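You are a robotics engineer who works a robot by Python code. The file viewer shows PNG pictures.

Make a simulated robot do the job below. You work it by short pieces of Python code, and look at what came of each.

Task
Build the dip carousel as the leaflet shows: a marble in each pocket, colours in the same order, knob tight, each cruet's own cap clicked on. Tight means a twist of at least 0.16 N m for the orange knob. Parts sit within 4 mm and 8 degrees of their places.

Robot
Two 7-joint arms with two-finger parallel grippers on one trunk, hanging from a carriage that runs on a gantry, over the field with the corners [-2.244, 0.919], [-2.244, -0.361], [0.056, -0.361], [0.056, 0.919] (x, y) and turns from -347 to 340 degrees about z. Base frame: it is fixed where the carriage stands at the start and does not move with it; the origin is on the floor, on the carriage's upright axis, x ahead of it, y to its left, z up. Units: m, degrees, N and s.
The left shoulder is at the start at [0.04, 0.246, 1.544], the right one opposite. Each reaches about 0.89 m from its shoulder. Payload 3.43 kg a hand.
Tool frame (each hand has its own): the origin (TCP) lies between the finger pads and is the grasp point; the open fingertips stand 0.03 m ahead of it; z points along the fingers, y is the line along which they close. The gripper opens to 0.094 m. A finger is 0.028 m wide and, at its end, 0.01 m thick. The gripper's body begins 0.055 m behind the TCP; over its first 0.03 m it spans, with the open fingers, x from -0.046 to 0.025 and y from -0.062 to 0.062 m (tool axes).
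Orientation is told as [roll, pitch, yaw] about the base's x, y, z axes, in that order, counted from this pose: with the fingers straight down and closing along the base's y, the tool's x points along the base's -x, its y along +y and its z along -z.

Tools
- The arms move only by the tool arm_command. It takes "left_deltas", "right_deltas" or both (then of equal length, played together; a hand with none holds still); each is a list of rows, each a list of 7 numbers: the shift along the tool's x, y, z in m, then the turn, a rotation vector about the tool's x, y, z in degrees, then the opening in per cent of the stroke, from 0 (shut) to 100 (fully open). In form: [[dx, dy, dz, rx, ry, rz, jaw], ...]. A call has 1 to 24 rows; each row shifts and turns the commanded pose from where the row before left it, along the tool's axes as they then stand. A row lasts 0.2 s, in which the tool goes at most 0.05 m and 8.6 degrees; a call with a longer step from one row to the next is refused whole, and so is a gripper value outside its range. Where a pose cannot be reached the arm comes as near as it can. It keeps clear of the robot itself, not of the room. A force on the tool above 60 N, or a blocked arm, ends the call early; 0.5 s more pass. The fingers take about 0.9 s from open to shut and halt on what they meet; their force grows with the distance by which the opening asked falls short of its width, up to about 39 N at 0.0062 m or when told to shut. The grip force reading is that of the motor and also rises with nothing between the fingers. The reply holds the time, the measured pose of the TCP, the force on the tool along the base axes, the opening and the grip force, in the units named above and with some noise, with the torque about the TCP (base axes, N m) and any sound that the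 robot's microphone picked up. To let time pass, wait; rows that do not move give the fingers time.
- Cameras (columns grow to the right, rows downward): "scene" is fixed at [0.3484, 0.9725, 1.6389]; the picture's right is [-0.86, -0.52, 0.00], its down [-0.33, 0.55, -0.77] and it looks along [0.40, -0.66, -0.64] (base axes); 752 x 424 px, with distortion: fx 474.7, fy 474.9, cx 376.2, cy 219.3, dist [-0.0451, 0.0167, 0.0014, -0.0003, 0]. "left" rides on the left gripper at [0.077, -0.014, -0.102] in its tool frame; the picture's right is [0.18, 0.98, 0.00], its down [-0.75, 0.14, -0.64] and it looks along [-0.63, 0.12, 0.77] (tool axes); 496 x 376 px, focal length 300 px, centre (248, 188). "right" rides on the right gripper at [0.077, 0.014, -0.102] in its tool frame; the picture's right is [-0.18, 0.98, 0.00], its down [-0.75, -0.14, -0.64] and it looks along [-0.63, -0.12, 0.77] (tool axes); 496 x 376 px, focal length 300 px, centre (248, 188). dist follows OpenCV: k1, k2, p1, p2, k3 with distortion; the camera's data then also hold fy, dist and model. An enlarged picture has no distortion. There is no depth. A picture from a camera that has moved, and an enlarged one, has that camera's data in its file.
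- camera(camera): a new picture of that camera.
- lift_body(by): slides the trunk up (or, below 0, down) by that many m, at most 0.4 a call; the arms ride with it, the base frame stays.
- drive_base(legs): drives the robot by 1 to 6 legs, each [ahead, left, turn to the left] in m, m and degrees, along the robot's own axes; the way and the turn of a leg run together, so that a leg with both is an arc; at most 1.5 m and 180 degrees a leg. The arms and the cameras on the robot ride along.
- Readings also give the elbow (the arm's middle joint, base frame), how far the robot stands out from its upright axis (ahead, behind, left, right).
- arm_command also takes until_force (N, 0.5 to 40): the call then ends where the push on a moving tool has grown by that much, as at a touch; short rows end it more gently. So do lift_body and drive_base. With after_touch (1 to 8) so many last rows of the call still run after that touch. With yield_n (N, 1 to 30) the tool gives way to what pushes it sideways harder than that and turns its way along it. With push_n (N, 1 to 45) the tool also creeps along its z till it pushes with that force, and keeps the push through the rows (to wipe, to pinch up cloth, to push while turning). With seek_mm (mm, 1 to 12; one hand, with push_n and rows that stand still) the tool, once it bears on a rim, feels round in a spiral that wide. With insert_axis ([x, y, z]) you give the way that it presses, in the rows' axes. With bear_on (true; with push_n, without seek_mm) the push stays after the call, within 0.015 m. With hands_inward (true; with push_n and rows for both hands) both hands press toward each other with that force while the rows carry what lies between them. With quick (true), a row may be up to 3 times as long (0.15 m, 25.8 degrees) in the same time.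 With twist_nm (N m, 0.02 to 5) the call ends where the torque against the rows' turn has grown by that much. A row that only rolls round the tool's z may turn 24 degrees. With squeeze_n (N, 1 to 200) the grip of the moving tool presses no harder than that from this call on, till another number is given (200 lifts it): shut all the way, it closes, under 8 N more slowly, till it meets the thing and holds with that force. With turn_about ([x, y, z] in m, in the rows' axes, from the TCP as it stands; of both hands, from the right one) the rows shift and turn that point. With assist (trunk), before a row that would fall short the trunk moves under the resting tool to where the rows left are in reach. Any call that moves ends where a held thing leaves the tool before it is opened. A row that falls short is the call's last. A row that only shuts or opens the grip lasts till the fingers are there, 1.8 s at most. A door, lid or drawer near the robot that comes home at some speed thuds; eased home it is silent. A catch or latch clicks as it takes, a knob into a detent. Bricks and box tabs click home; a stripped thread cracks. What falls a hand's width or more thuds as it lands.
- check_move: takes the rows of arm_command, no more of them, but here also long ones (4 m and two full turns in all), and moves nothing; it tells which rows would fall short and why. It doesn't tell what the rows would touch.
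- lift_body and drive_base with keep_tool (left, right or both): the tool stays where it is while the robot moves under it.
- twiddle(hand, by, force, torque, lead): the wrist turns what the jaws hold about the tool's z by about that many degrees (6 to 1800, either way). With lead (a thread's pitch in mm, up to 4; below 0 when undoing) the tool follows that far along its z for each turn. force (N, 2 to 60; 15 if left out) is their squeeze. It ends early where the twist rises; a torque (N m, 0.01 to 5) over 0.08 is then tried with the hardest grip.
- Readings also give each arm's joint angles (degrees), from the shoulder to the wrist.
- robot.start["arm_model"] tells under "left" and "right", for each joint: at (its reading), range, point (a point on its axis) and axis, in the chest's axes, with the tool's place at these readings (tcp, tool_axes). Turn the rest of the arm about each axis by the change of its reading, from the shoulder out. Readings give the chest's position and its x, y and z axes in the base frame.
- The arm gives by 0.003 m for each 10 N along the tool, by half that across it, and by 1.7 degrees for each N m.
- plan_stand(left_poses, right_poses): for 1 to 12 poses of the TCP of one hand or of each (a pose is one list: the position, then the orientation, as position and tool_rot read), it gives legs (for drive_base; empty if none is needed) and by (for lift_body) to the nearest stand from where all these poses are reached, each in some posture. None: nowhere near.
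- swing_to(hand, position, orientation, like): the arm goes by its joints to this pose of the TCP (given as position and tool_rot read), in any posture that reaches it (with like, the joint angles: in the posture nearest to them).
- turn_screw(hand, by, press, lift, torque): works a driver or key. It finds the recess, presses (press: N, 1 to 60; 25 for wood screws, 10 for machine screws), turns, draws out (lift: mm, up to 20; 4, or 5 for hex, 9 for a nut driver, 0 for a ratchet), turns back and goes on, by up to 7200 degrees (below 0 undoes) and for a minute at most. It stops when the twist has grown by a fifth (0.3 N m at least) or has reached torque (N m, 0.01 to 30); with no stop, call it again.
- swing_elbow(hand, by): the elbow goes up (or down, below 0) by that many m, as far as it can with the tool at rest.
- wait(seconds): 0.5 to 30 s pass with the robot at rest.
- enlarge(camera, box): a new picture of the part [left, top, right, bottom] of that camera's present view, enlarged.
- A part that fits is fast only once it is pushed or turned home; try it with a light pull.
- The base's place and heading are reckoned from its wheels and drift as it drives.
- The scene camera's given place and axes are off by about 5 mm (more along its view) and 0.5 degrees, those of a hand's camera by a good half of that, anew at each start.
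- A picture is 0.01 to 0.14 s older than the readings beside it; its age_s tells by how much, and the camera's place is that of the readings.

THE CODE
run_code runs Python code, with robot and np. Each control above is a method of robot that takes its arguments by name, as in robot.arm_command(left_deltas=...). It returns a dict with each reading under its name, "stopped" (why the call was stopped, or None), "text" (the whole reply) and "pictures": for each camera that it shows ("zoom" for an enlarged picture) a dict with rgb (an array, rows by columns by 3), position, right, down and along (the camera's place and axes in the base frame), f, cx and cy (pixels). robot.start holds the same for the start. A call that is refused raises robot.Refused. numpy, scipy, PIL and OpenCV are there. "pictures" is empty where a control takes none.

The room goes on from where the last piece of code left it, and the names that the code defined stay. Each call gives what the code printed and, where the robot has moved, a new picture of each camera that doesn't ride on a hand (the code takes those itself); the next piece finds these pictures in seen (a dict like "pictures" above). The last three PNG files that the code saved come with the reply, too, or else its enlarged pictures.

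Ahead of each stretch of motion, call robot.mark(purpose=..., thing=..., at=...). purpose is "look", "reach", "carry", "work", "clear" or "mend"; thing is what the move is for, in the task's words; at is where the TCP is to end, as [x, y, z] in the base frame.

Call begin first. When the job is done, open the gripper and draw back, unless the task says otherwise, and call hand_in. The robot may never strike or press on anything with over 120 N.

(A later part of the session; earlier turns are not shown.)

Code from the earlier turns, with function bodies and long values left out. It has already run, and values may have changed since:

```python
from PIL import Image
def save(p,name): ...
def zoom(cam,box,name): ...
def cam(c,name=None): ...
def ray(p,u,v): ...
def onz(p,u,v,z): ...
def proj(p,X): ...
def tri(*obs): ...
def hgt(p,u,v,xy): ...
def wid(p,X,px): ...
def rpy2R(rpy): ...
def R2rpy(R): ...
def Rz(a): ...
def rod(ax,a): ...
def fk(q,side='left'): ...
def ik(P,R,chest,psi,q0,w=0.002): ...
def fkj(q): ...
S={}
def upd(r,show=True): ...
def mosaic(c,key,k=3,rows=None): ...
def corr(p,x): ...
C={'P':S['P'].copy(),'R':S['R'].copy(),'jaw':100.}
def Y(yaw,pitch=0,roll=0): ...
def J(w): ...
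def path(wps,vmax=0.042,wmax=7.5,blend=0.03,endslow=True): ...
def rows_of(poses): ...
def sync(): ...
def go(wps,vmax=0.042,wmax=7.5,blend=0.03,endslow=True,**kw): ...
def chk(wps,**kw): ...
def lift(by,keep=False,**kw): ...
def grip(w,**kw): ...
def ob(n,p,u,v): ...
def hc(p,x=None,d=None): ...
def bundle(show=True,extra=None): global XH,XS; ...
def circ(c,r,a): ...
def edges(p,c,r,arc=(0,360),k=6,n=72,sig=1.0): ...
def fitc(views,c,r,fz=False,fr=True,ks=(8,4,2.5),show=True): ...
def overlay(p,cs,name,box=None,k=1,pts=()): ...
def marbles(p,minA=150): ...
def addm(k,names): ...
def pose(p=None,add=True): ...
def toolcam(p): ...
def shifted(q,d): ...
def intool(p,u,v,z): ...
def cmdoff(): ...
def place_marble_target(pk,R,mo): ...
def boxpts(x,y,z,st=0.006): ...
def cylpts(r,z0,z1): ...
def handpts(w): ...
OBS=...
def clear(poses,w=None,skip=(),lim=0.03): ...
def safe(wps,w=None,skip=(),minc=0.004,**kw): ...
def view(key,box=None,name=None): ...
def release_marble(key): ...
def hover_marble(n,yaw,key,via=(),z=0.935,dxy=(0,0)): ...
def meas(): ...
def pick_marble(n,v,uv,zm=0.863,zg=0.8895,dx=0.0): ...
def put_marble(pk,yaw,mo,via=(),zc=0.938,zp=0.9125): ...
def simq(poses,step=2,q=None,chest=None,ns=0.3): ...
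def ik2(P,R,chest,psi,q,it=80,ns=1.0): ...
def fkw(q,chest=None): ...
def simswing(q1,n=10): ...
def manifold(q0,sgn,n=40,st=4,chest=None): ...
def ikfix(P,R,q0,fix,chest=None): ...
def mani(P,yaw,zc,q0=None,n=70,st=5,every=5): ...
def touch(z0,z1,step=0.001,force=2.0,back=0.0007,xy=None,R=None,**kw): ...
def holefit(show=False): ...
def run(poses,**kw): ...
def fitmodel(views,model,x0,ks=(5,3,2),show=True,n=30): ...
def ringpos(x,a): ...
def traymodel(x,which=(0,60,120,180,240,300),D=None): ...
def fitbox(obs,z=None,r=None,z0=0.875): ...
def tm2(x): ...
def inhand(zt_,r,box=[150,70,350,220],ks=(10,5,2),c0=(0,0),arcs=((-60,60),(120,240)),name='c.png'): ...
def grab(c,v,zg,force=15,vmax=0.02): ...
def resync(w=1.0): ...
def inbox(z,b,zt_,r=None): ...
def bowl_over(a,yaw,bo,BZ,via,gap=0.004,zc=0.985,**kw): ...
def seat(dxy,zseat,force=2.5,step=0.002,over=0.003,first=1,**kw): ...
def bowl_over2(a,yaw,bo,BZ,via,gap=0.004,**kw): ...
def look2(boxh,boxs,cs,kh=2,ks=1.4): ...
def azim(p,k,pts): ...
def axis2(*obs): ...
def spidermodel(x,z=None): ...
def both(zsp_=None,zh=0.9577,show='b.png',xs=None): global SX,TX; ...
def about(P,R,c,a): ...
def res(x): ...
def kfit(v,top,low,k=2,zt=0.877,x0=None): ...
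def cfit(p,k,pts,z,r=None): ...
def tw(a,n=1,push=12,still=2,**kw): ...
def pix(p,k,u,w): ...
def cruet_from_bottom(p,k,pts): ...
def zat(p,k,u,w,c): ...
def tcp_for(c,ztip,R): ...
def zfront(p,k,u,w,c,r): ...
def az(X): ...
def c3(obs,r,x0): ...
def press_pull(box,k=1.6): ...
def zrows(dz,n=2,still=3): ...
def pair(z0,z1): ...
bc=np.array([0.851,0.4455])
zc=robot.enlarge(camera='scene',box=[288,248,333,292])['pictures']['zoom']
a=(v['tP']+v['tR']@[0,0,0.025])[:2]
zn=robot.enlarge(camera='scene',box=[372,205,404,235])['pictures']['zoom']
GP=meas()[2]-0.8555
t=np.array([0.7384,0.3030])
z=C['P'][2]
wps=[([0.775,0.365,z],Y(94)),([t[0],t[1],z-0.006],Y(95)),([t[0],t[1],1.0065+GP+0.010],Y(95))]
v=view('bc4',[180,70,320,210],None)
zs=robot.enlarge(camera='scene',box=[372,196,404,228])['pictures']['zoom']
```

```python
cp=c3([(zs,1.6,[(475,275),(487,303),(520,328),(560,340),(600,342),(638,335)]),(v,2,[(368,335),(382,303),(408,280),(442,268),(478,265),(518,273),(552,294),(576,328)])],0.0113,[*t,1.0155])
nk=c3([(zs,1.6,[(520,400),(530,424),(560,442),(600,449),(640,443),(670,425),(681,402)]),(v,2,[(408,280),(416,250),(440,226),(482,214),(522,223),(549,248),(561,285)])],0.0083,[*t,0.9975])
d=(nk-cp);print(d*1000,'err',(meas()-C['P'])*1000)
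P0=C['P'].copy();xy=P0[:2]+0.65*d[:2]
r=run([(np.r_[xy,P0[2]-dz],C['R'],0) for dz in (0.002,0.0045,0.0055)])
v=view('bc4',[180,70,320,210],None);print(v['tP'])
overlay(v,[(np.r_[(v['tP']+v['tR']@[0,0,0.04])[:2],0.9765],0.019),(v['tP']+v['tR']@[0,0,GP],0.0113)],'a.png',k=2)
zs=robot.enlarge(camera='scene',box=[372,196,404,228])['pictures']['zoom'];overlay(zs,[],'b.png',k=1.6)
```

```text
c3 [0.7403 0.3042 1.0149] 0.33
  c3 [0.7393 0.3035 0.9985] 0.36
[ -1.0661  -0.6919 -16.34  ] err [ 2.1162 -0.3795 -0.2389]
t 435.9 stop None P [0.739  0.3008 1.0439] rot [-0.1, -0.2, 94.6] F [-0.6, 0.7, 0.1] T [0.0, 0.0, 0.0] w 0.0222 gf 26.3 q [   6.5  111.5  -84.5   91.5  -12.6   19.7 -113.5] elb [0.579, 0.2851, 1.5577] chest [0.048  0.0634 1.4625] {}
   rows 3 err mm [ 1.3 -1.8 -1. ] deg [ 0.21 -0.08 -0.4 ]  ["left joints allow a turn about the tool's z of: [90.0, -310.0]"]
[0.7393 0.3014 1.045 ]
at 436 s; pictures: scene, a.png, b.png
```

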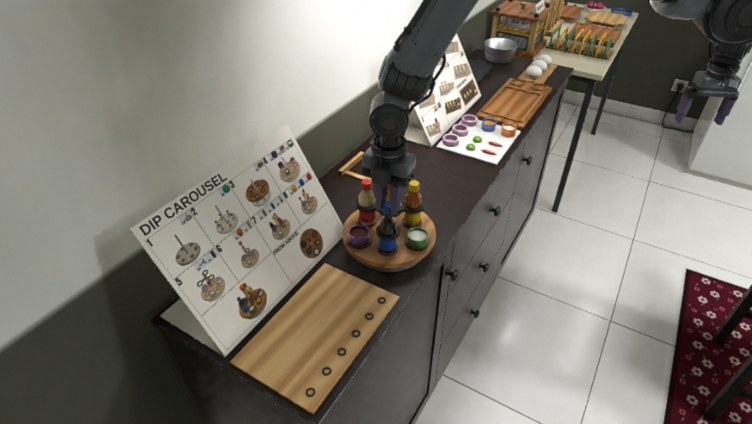

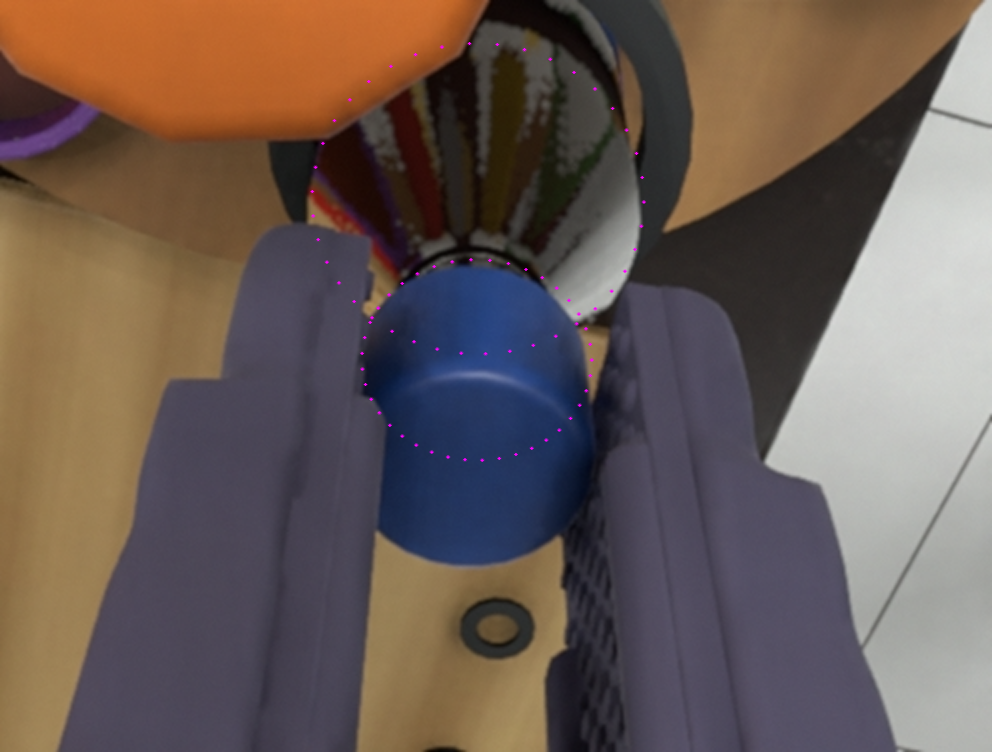

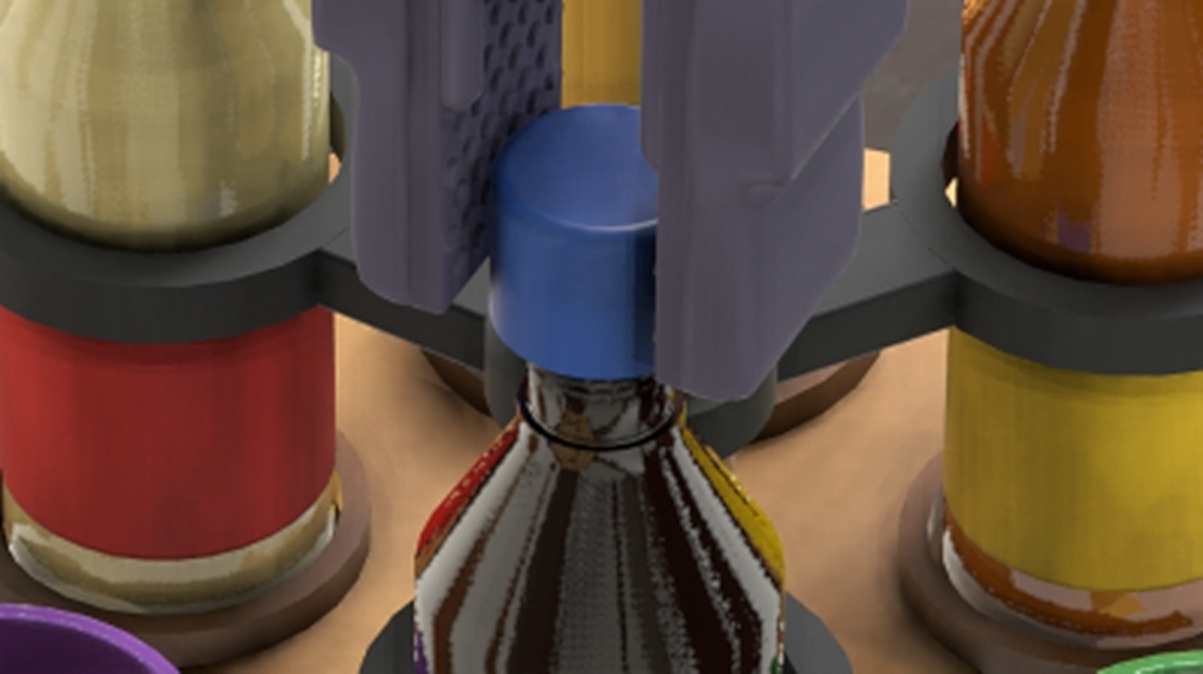

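```python
P0=C['P'].copy();xy=P0[:2]+[0.0001,0.0003]
r=run([(np.r_[xy,P0[2]-dz],C['R'],0) for dz in (0.001,0.0025,0.004,0.0055,0.007,0.0085,0.010,0.0115,0.013,0.0145,0.016,0.0175)],until_force=5)
print(meas(),'cap bottom',meas()[2]-GP)
zs=robot.enlarge(camera='scene',box=[372,196,404,228])['pictures']['zoom'];overlay(zs,[],'b.png',k=1.6)
```

```text
t 438.5 stop stopped in row 11 (left hand): the force on the tool changed by as much as was asked; the commanded pose now lies on the row's line, as far along as the tool got P [0.7407 0.3019 1.0334] rot [0.0, -0.2, 94.6] F [-0.1, -0.5, 0.8] T [-0.02, 0.02, 0.01] w 0.0222 gf 25.7 q [   6.2  109.7  -84.6   90.   -12.3   19.5 -113.5] elb [0.5796, 0.2811, 1.5465] chest [0.048  0.0634 1.4624] {'heard': 'snap'}
    ["left joints allow a turn about the tool's z of: [90.0, -310.0]", 'heard: snap']
[0.7396 0.3022 1.0335] cap bottom 0.9995561340444002
at 439 s; pictures: scene, b.png
```

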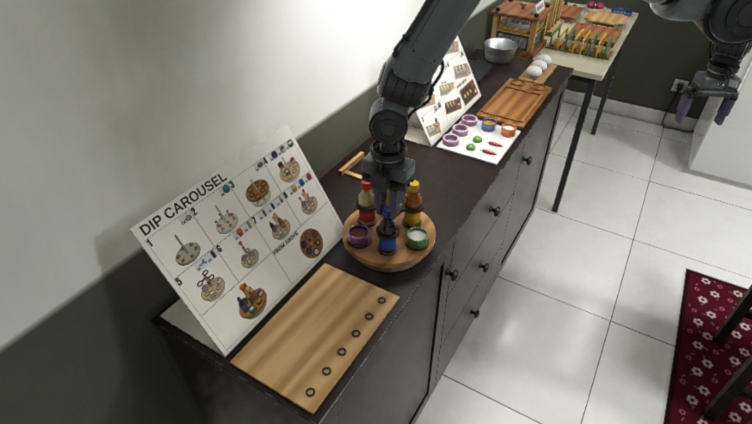

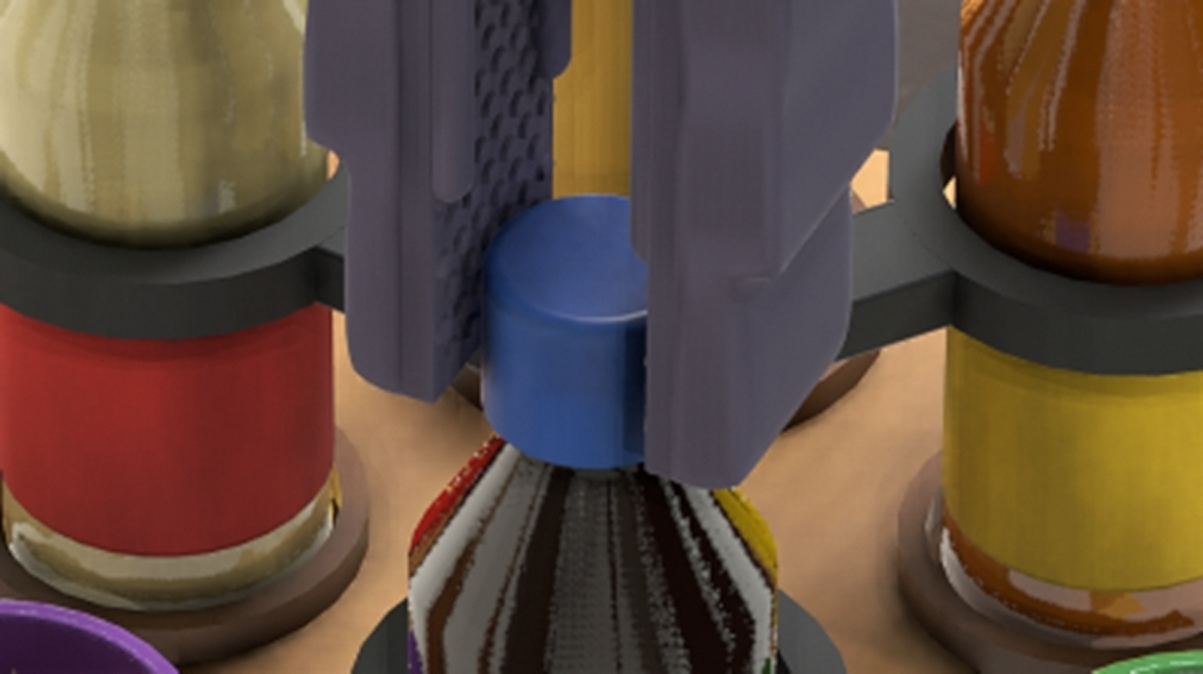

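```python
robot.mark(purpose='work',thing='blue cap',at=[float(x) for x in meas()])
box=[372,202,404,260];z0=robot.enlarge(camera='scene',box=box)['pictures']['zoom']
r=zrows(0.0023);z1=robot.enlarge(camera='scene',box=box)['pictures']['zoom'];print(meas());pair(z0,z1)
```

```text
t 439.6 stop None P [0.7393 0.3018 1.0359] rot [-0.1, -0.2, 94.6] F [-1.0, -0.1, -1.3] T [-0.02, 0.0, -0.02] w 0.0222 gf 26.4 q [   6.3  110.1  -84.6   90.4  -12.2   19.4 -113.5] elb [0.5807, 0.281, 1.55] chest [0.0479 0.0634 1.4625] {}
['left_mean force: [-0.1, -0.14, -1.72]']
[0.7391 0.3019 1.0352]
at 440 s; pictures: scene, b.png
```

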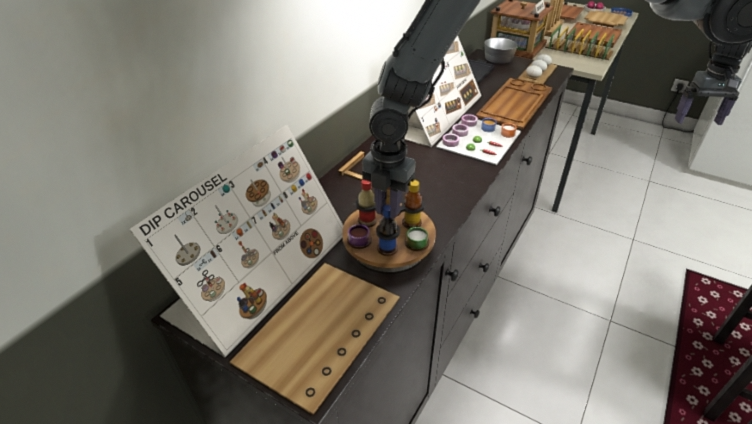

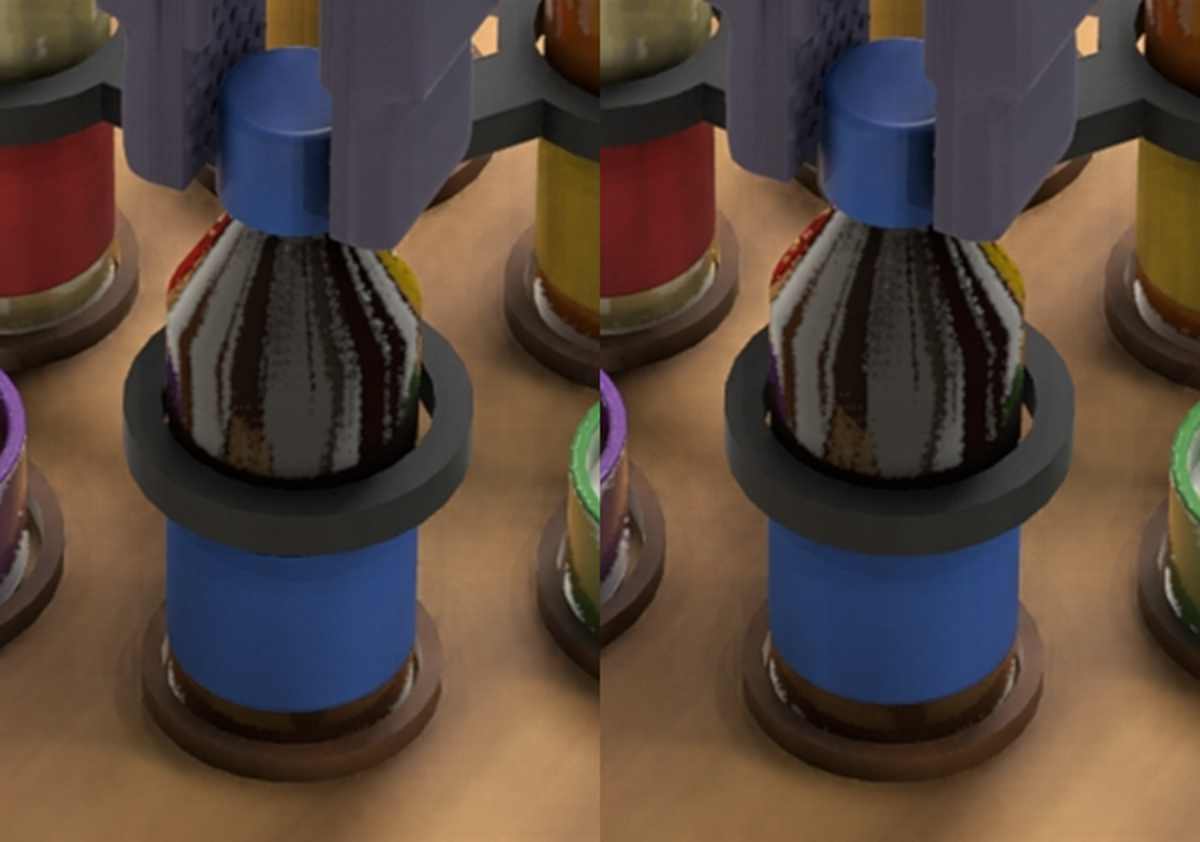

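```python
r=zrows(-0.0019,2,1)
C['P']=C['P']+[0,0,0.0004]
OBS['bcrn']=(0.7395,0.303,0.0115,1.018)
robot.mark(purpose='clear',thing='blue cap',at=[0.655,0.19,1.19])
grip(0.04)
print(clear([(C['P']+[0,0,0.02],C['R'],C['jaw']),(C['P']+[0,0,0.05],C['R'],C['jaw'])]))
lift(0.14)
wps=[([0.655,0.19,1.19],Y(88),100)]
simq(path(wps));r=safe(wps)
zs=robot.enlarge(camera='scene',box=[338,165,440,275])['pictures']['zoom'];overlay(zs,[],'b.png',k=2)
pl=cam('left');uv=proj(hc(pl),np.array([0.768,0.247,0.95]));print(uv)
bx=[int(max(0,uv[0]-115)),int(max(0,uv[1]-100)),int(uv[0]+115),int(uv[1]+100)]
v=robot.enlarge(camera='left',box=bx)['pictures']['zoom'];overlay(v,[],'a.png',k=2.2)
```

```text
t 440.5 stop None P [0.7384 0.3017 1.0331] rot [-0.1, -0.2, 94.6] F [-0.1, -0.3, -1.3] T [0.01, 0.02, 0.0] w 0.0222 gf 26.2 q [   6.2  109.8  -84.6   90.3  -12.2   19.3 -113.4] elb [0.5829, 0.2846, 1.5469] chest [0.0479 0.0634 1.4625] {}
[]
t 441.5 stop None P [0.7384 0.3017 1.0331] rot [-0.1, -0.2, 95.1] F [0.4, 0.0, 0.0] T [-0.02, -0.04, -0.02] w 0.04 gf 0.1 q [   6.3  109.8  -84.7   90.3  -12.2   19.2 -113. ] elb [0.5829, 0.2846, 1.5469] chest [0.048  0.0634 1.4625] {}
   rows 1 err mm [ 0.6 -1.2 -0.7] deg [ 0.21 -0.08  0.1 ] [0.48, -0.08, -0.38] ["left joints allow a turn about the tool's z of: [90.0, -310.0]"]
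clear {'knob/fingers': (0.0241, 0), 'bcr/fingers': (0.0268, 0), 'bcrn/fingers': (0.0069, 0)}
0.0069
t 443.9 stop None P [0.7386 0.3022 1.1739] rot [-0.1, -0.2, 95.1] F [-0.1, 0.2, 0.4] T [-0.01, 0.0, 0.0] w 0.04 gf 0.1 q [   6.5  109.8  -84.8   90.2  -12.3   19.3 -113. ] elb [0.583, 0.2862, 1.6863] chest [0.0478 0.0629 1.6024] {}
   err mm [ 0.8 -0.7  0.1]
0 [0.726 0.287 1.176] [   6.  111.  -83.   94.  -13.   17. -113.] 0.0 0.0 elb [0.58 0.28 1.7 ] j5 [0.706 0.277 1.441]
2 [0.679 0.223 1.185] [   6.  114.  -76.  108.  -19.    8. -112.] 0.0 0.0 elb [0.57 0.28 1.71] j5 [0.67  0.219 1.453]
4 [0.655 0.19  1.19 ] [   6.  115.  -72.  114.  -22.    3. -111.] 0.0 0.0 elb [0.57 0.28 1.72] j5 [0.651 0.189 1.458]
clear {}
t 445.2 stop None P [0.6562 0.1895 1.1921] rot [-0.2, -0.1, 87.8] F [-0.1, 0.5, 0.1] T [-0.02, 0.01, -0.01] w 0.094 gf 0.1 q [   6.2  114.8  -71.9  113.6  -22.5    2.8 -111.1] elb [0.5737, 0.2768, 1.7192] chest [0.0478 0.0628 1.6024] {}
   rows 5 err mm [ 1.2 -0.5  2.1] deg [ 0.09 -0.2  -0.2 ]  ["left joints allow a turn about the tool's z of: [70.0, -290.0]"]
[143.3767  75.1518]
at 445 s; pictures: scene, b.png, a.png
```

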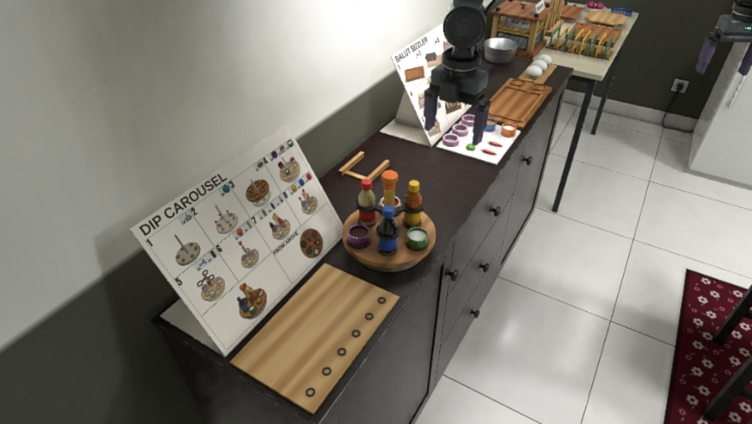

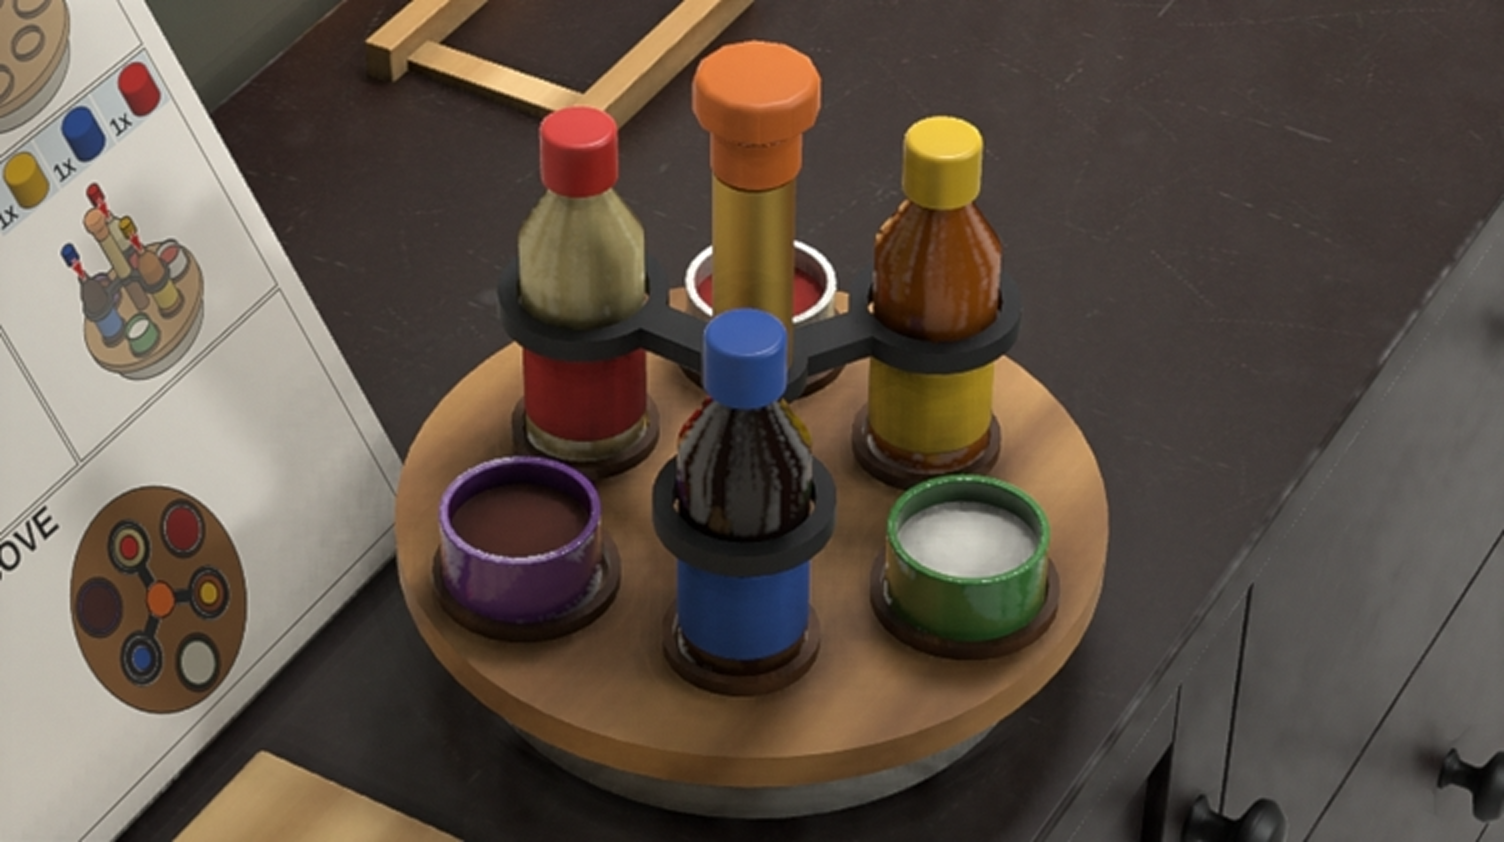

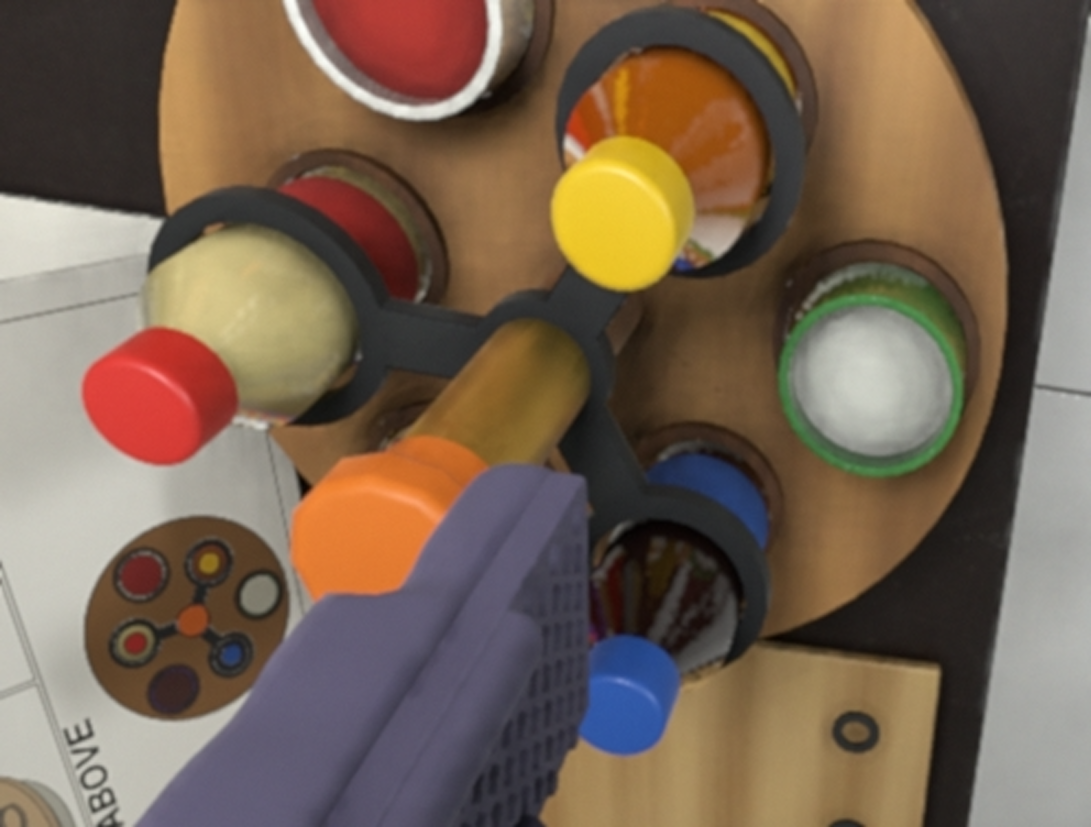

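```python
a=np.asarray(robot.start['pictures']['scene']['rgb']).astype('uint8');b=np.asarray(cam('scene')['rgb']).astype('uint8')
Image.fromarray(np.vstack([a[0:424,110:670],b[0:424,110:670]])).resize((1008,1526),Image.BICUBIC).save('a.png')
```

```text
at 445 s; pictures: a.png
```

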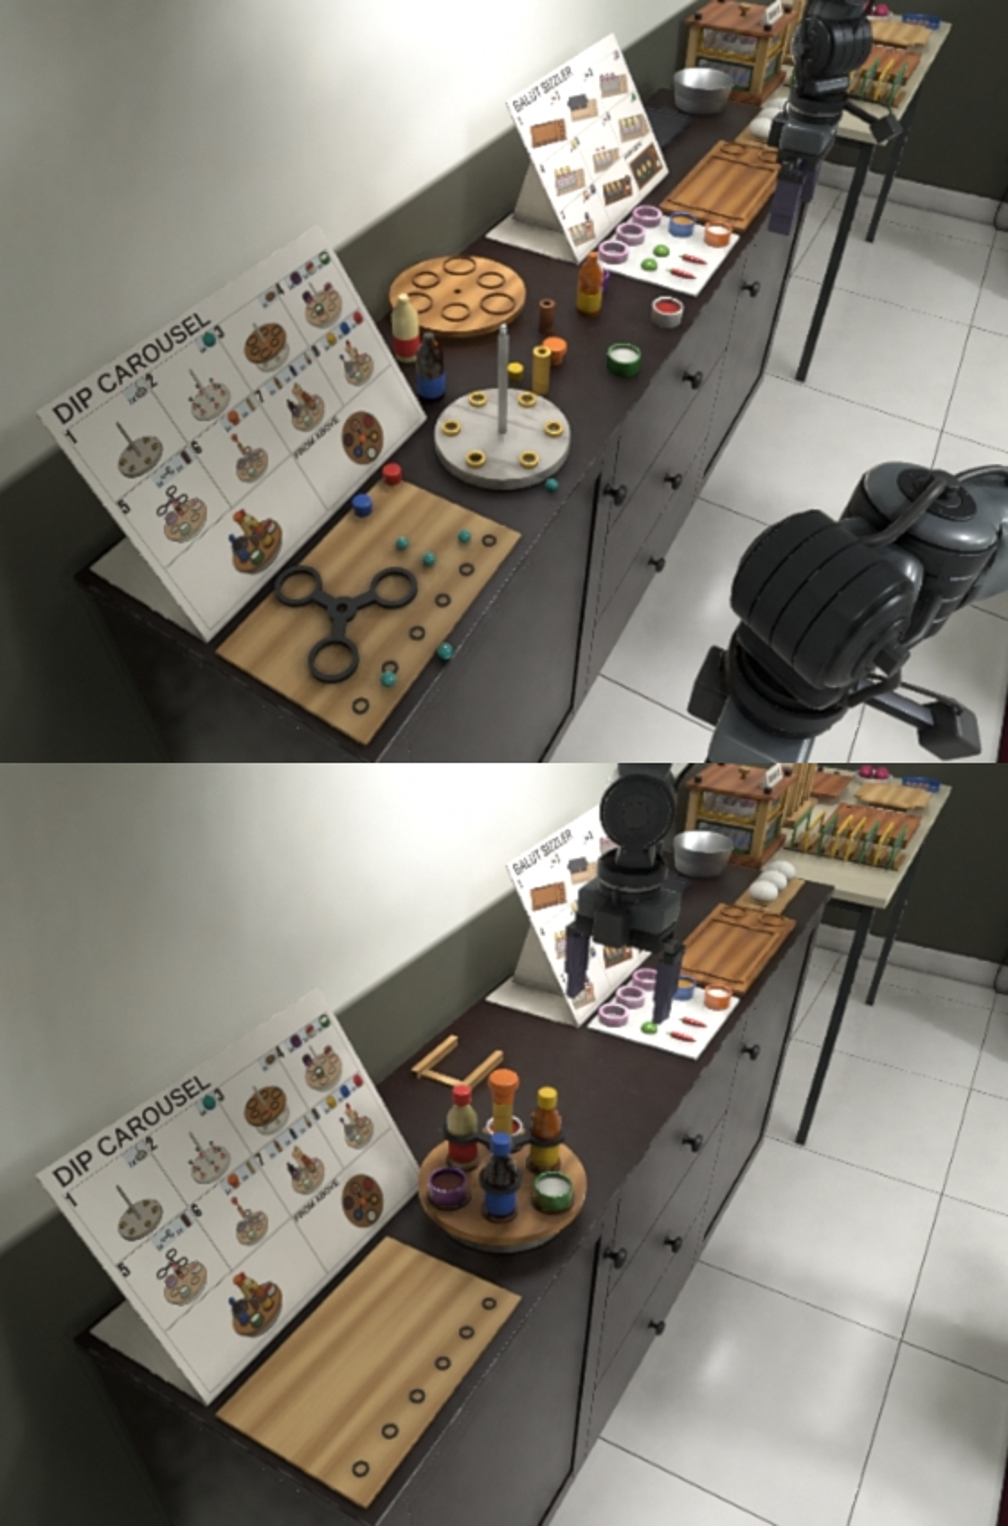

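Request:
hand_in()

```text
Handed in.
```

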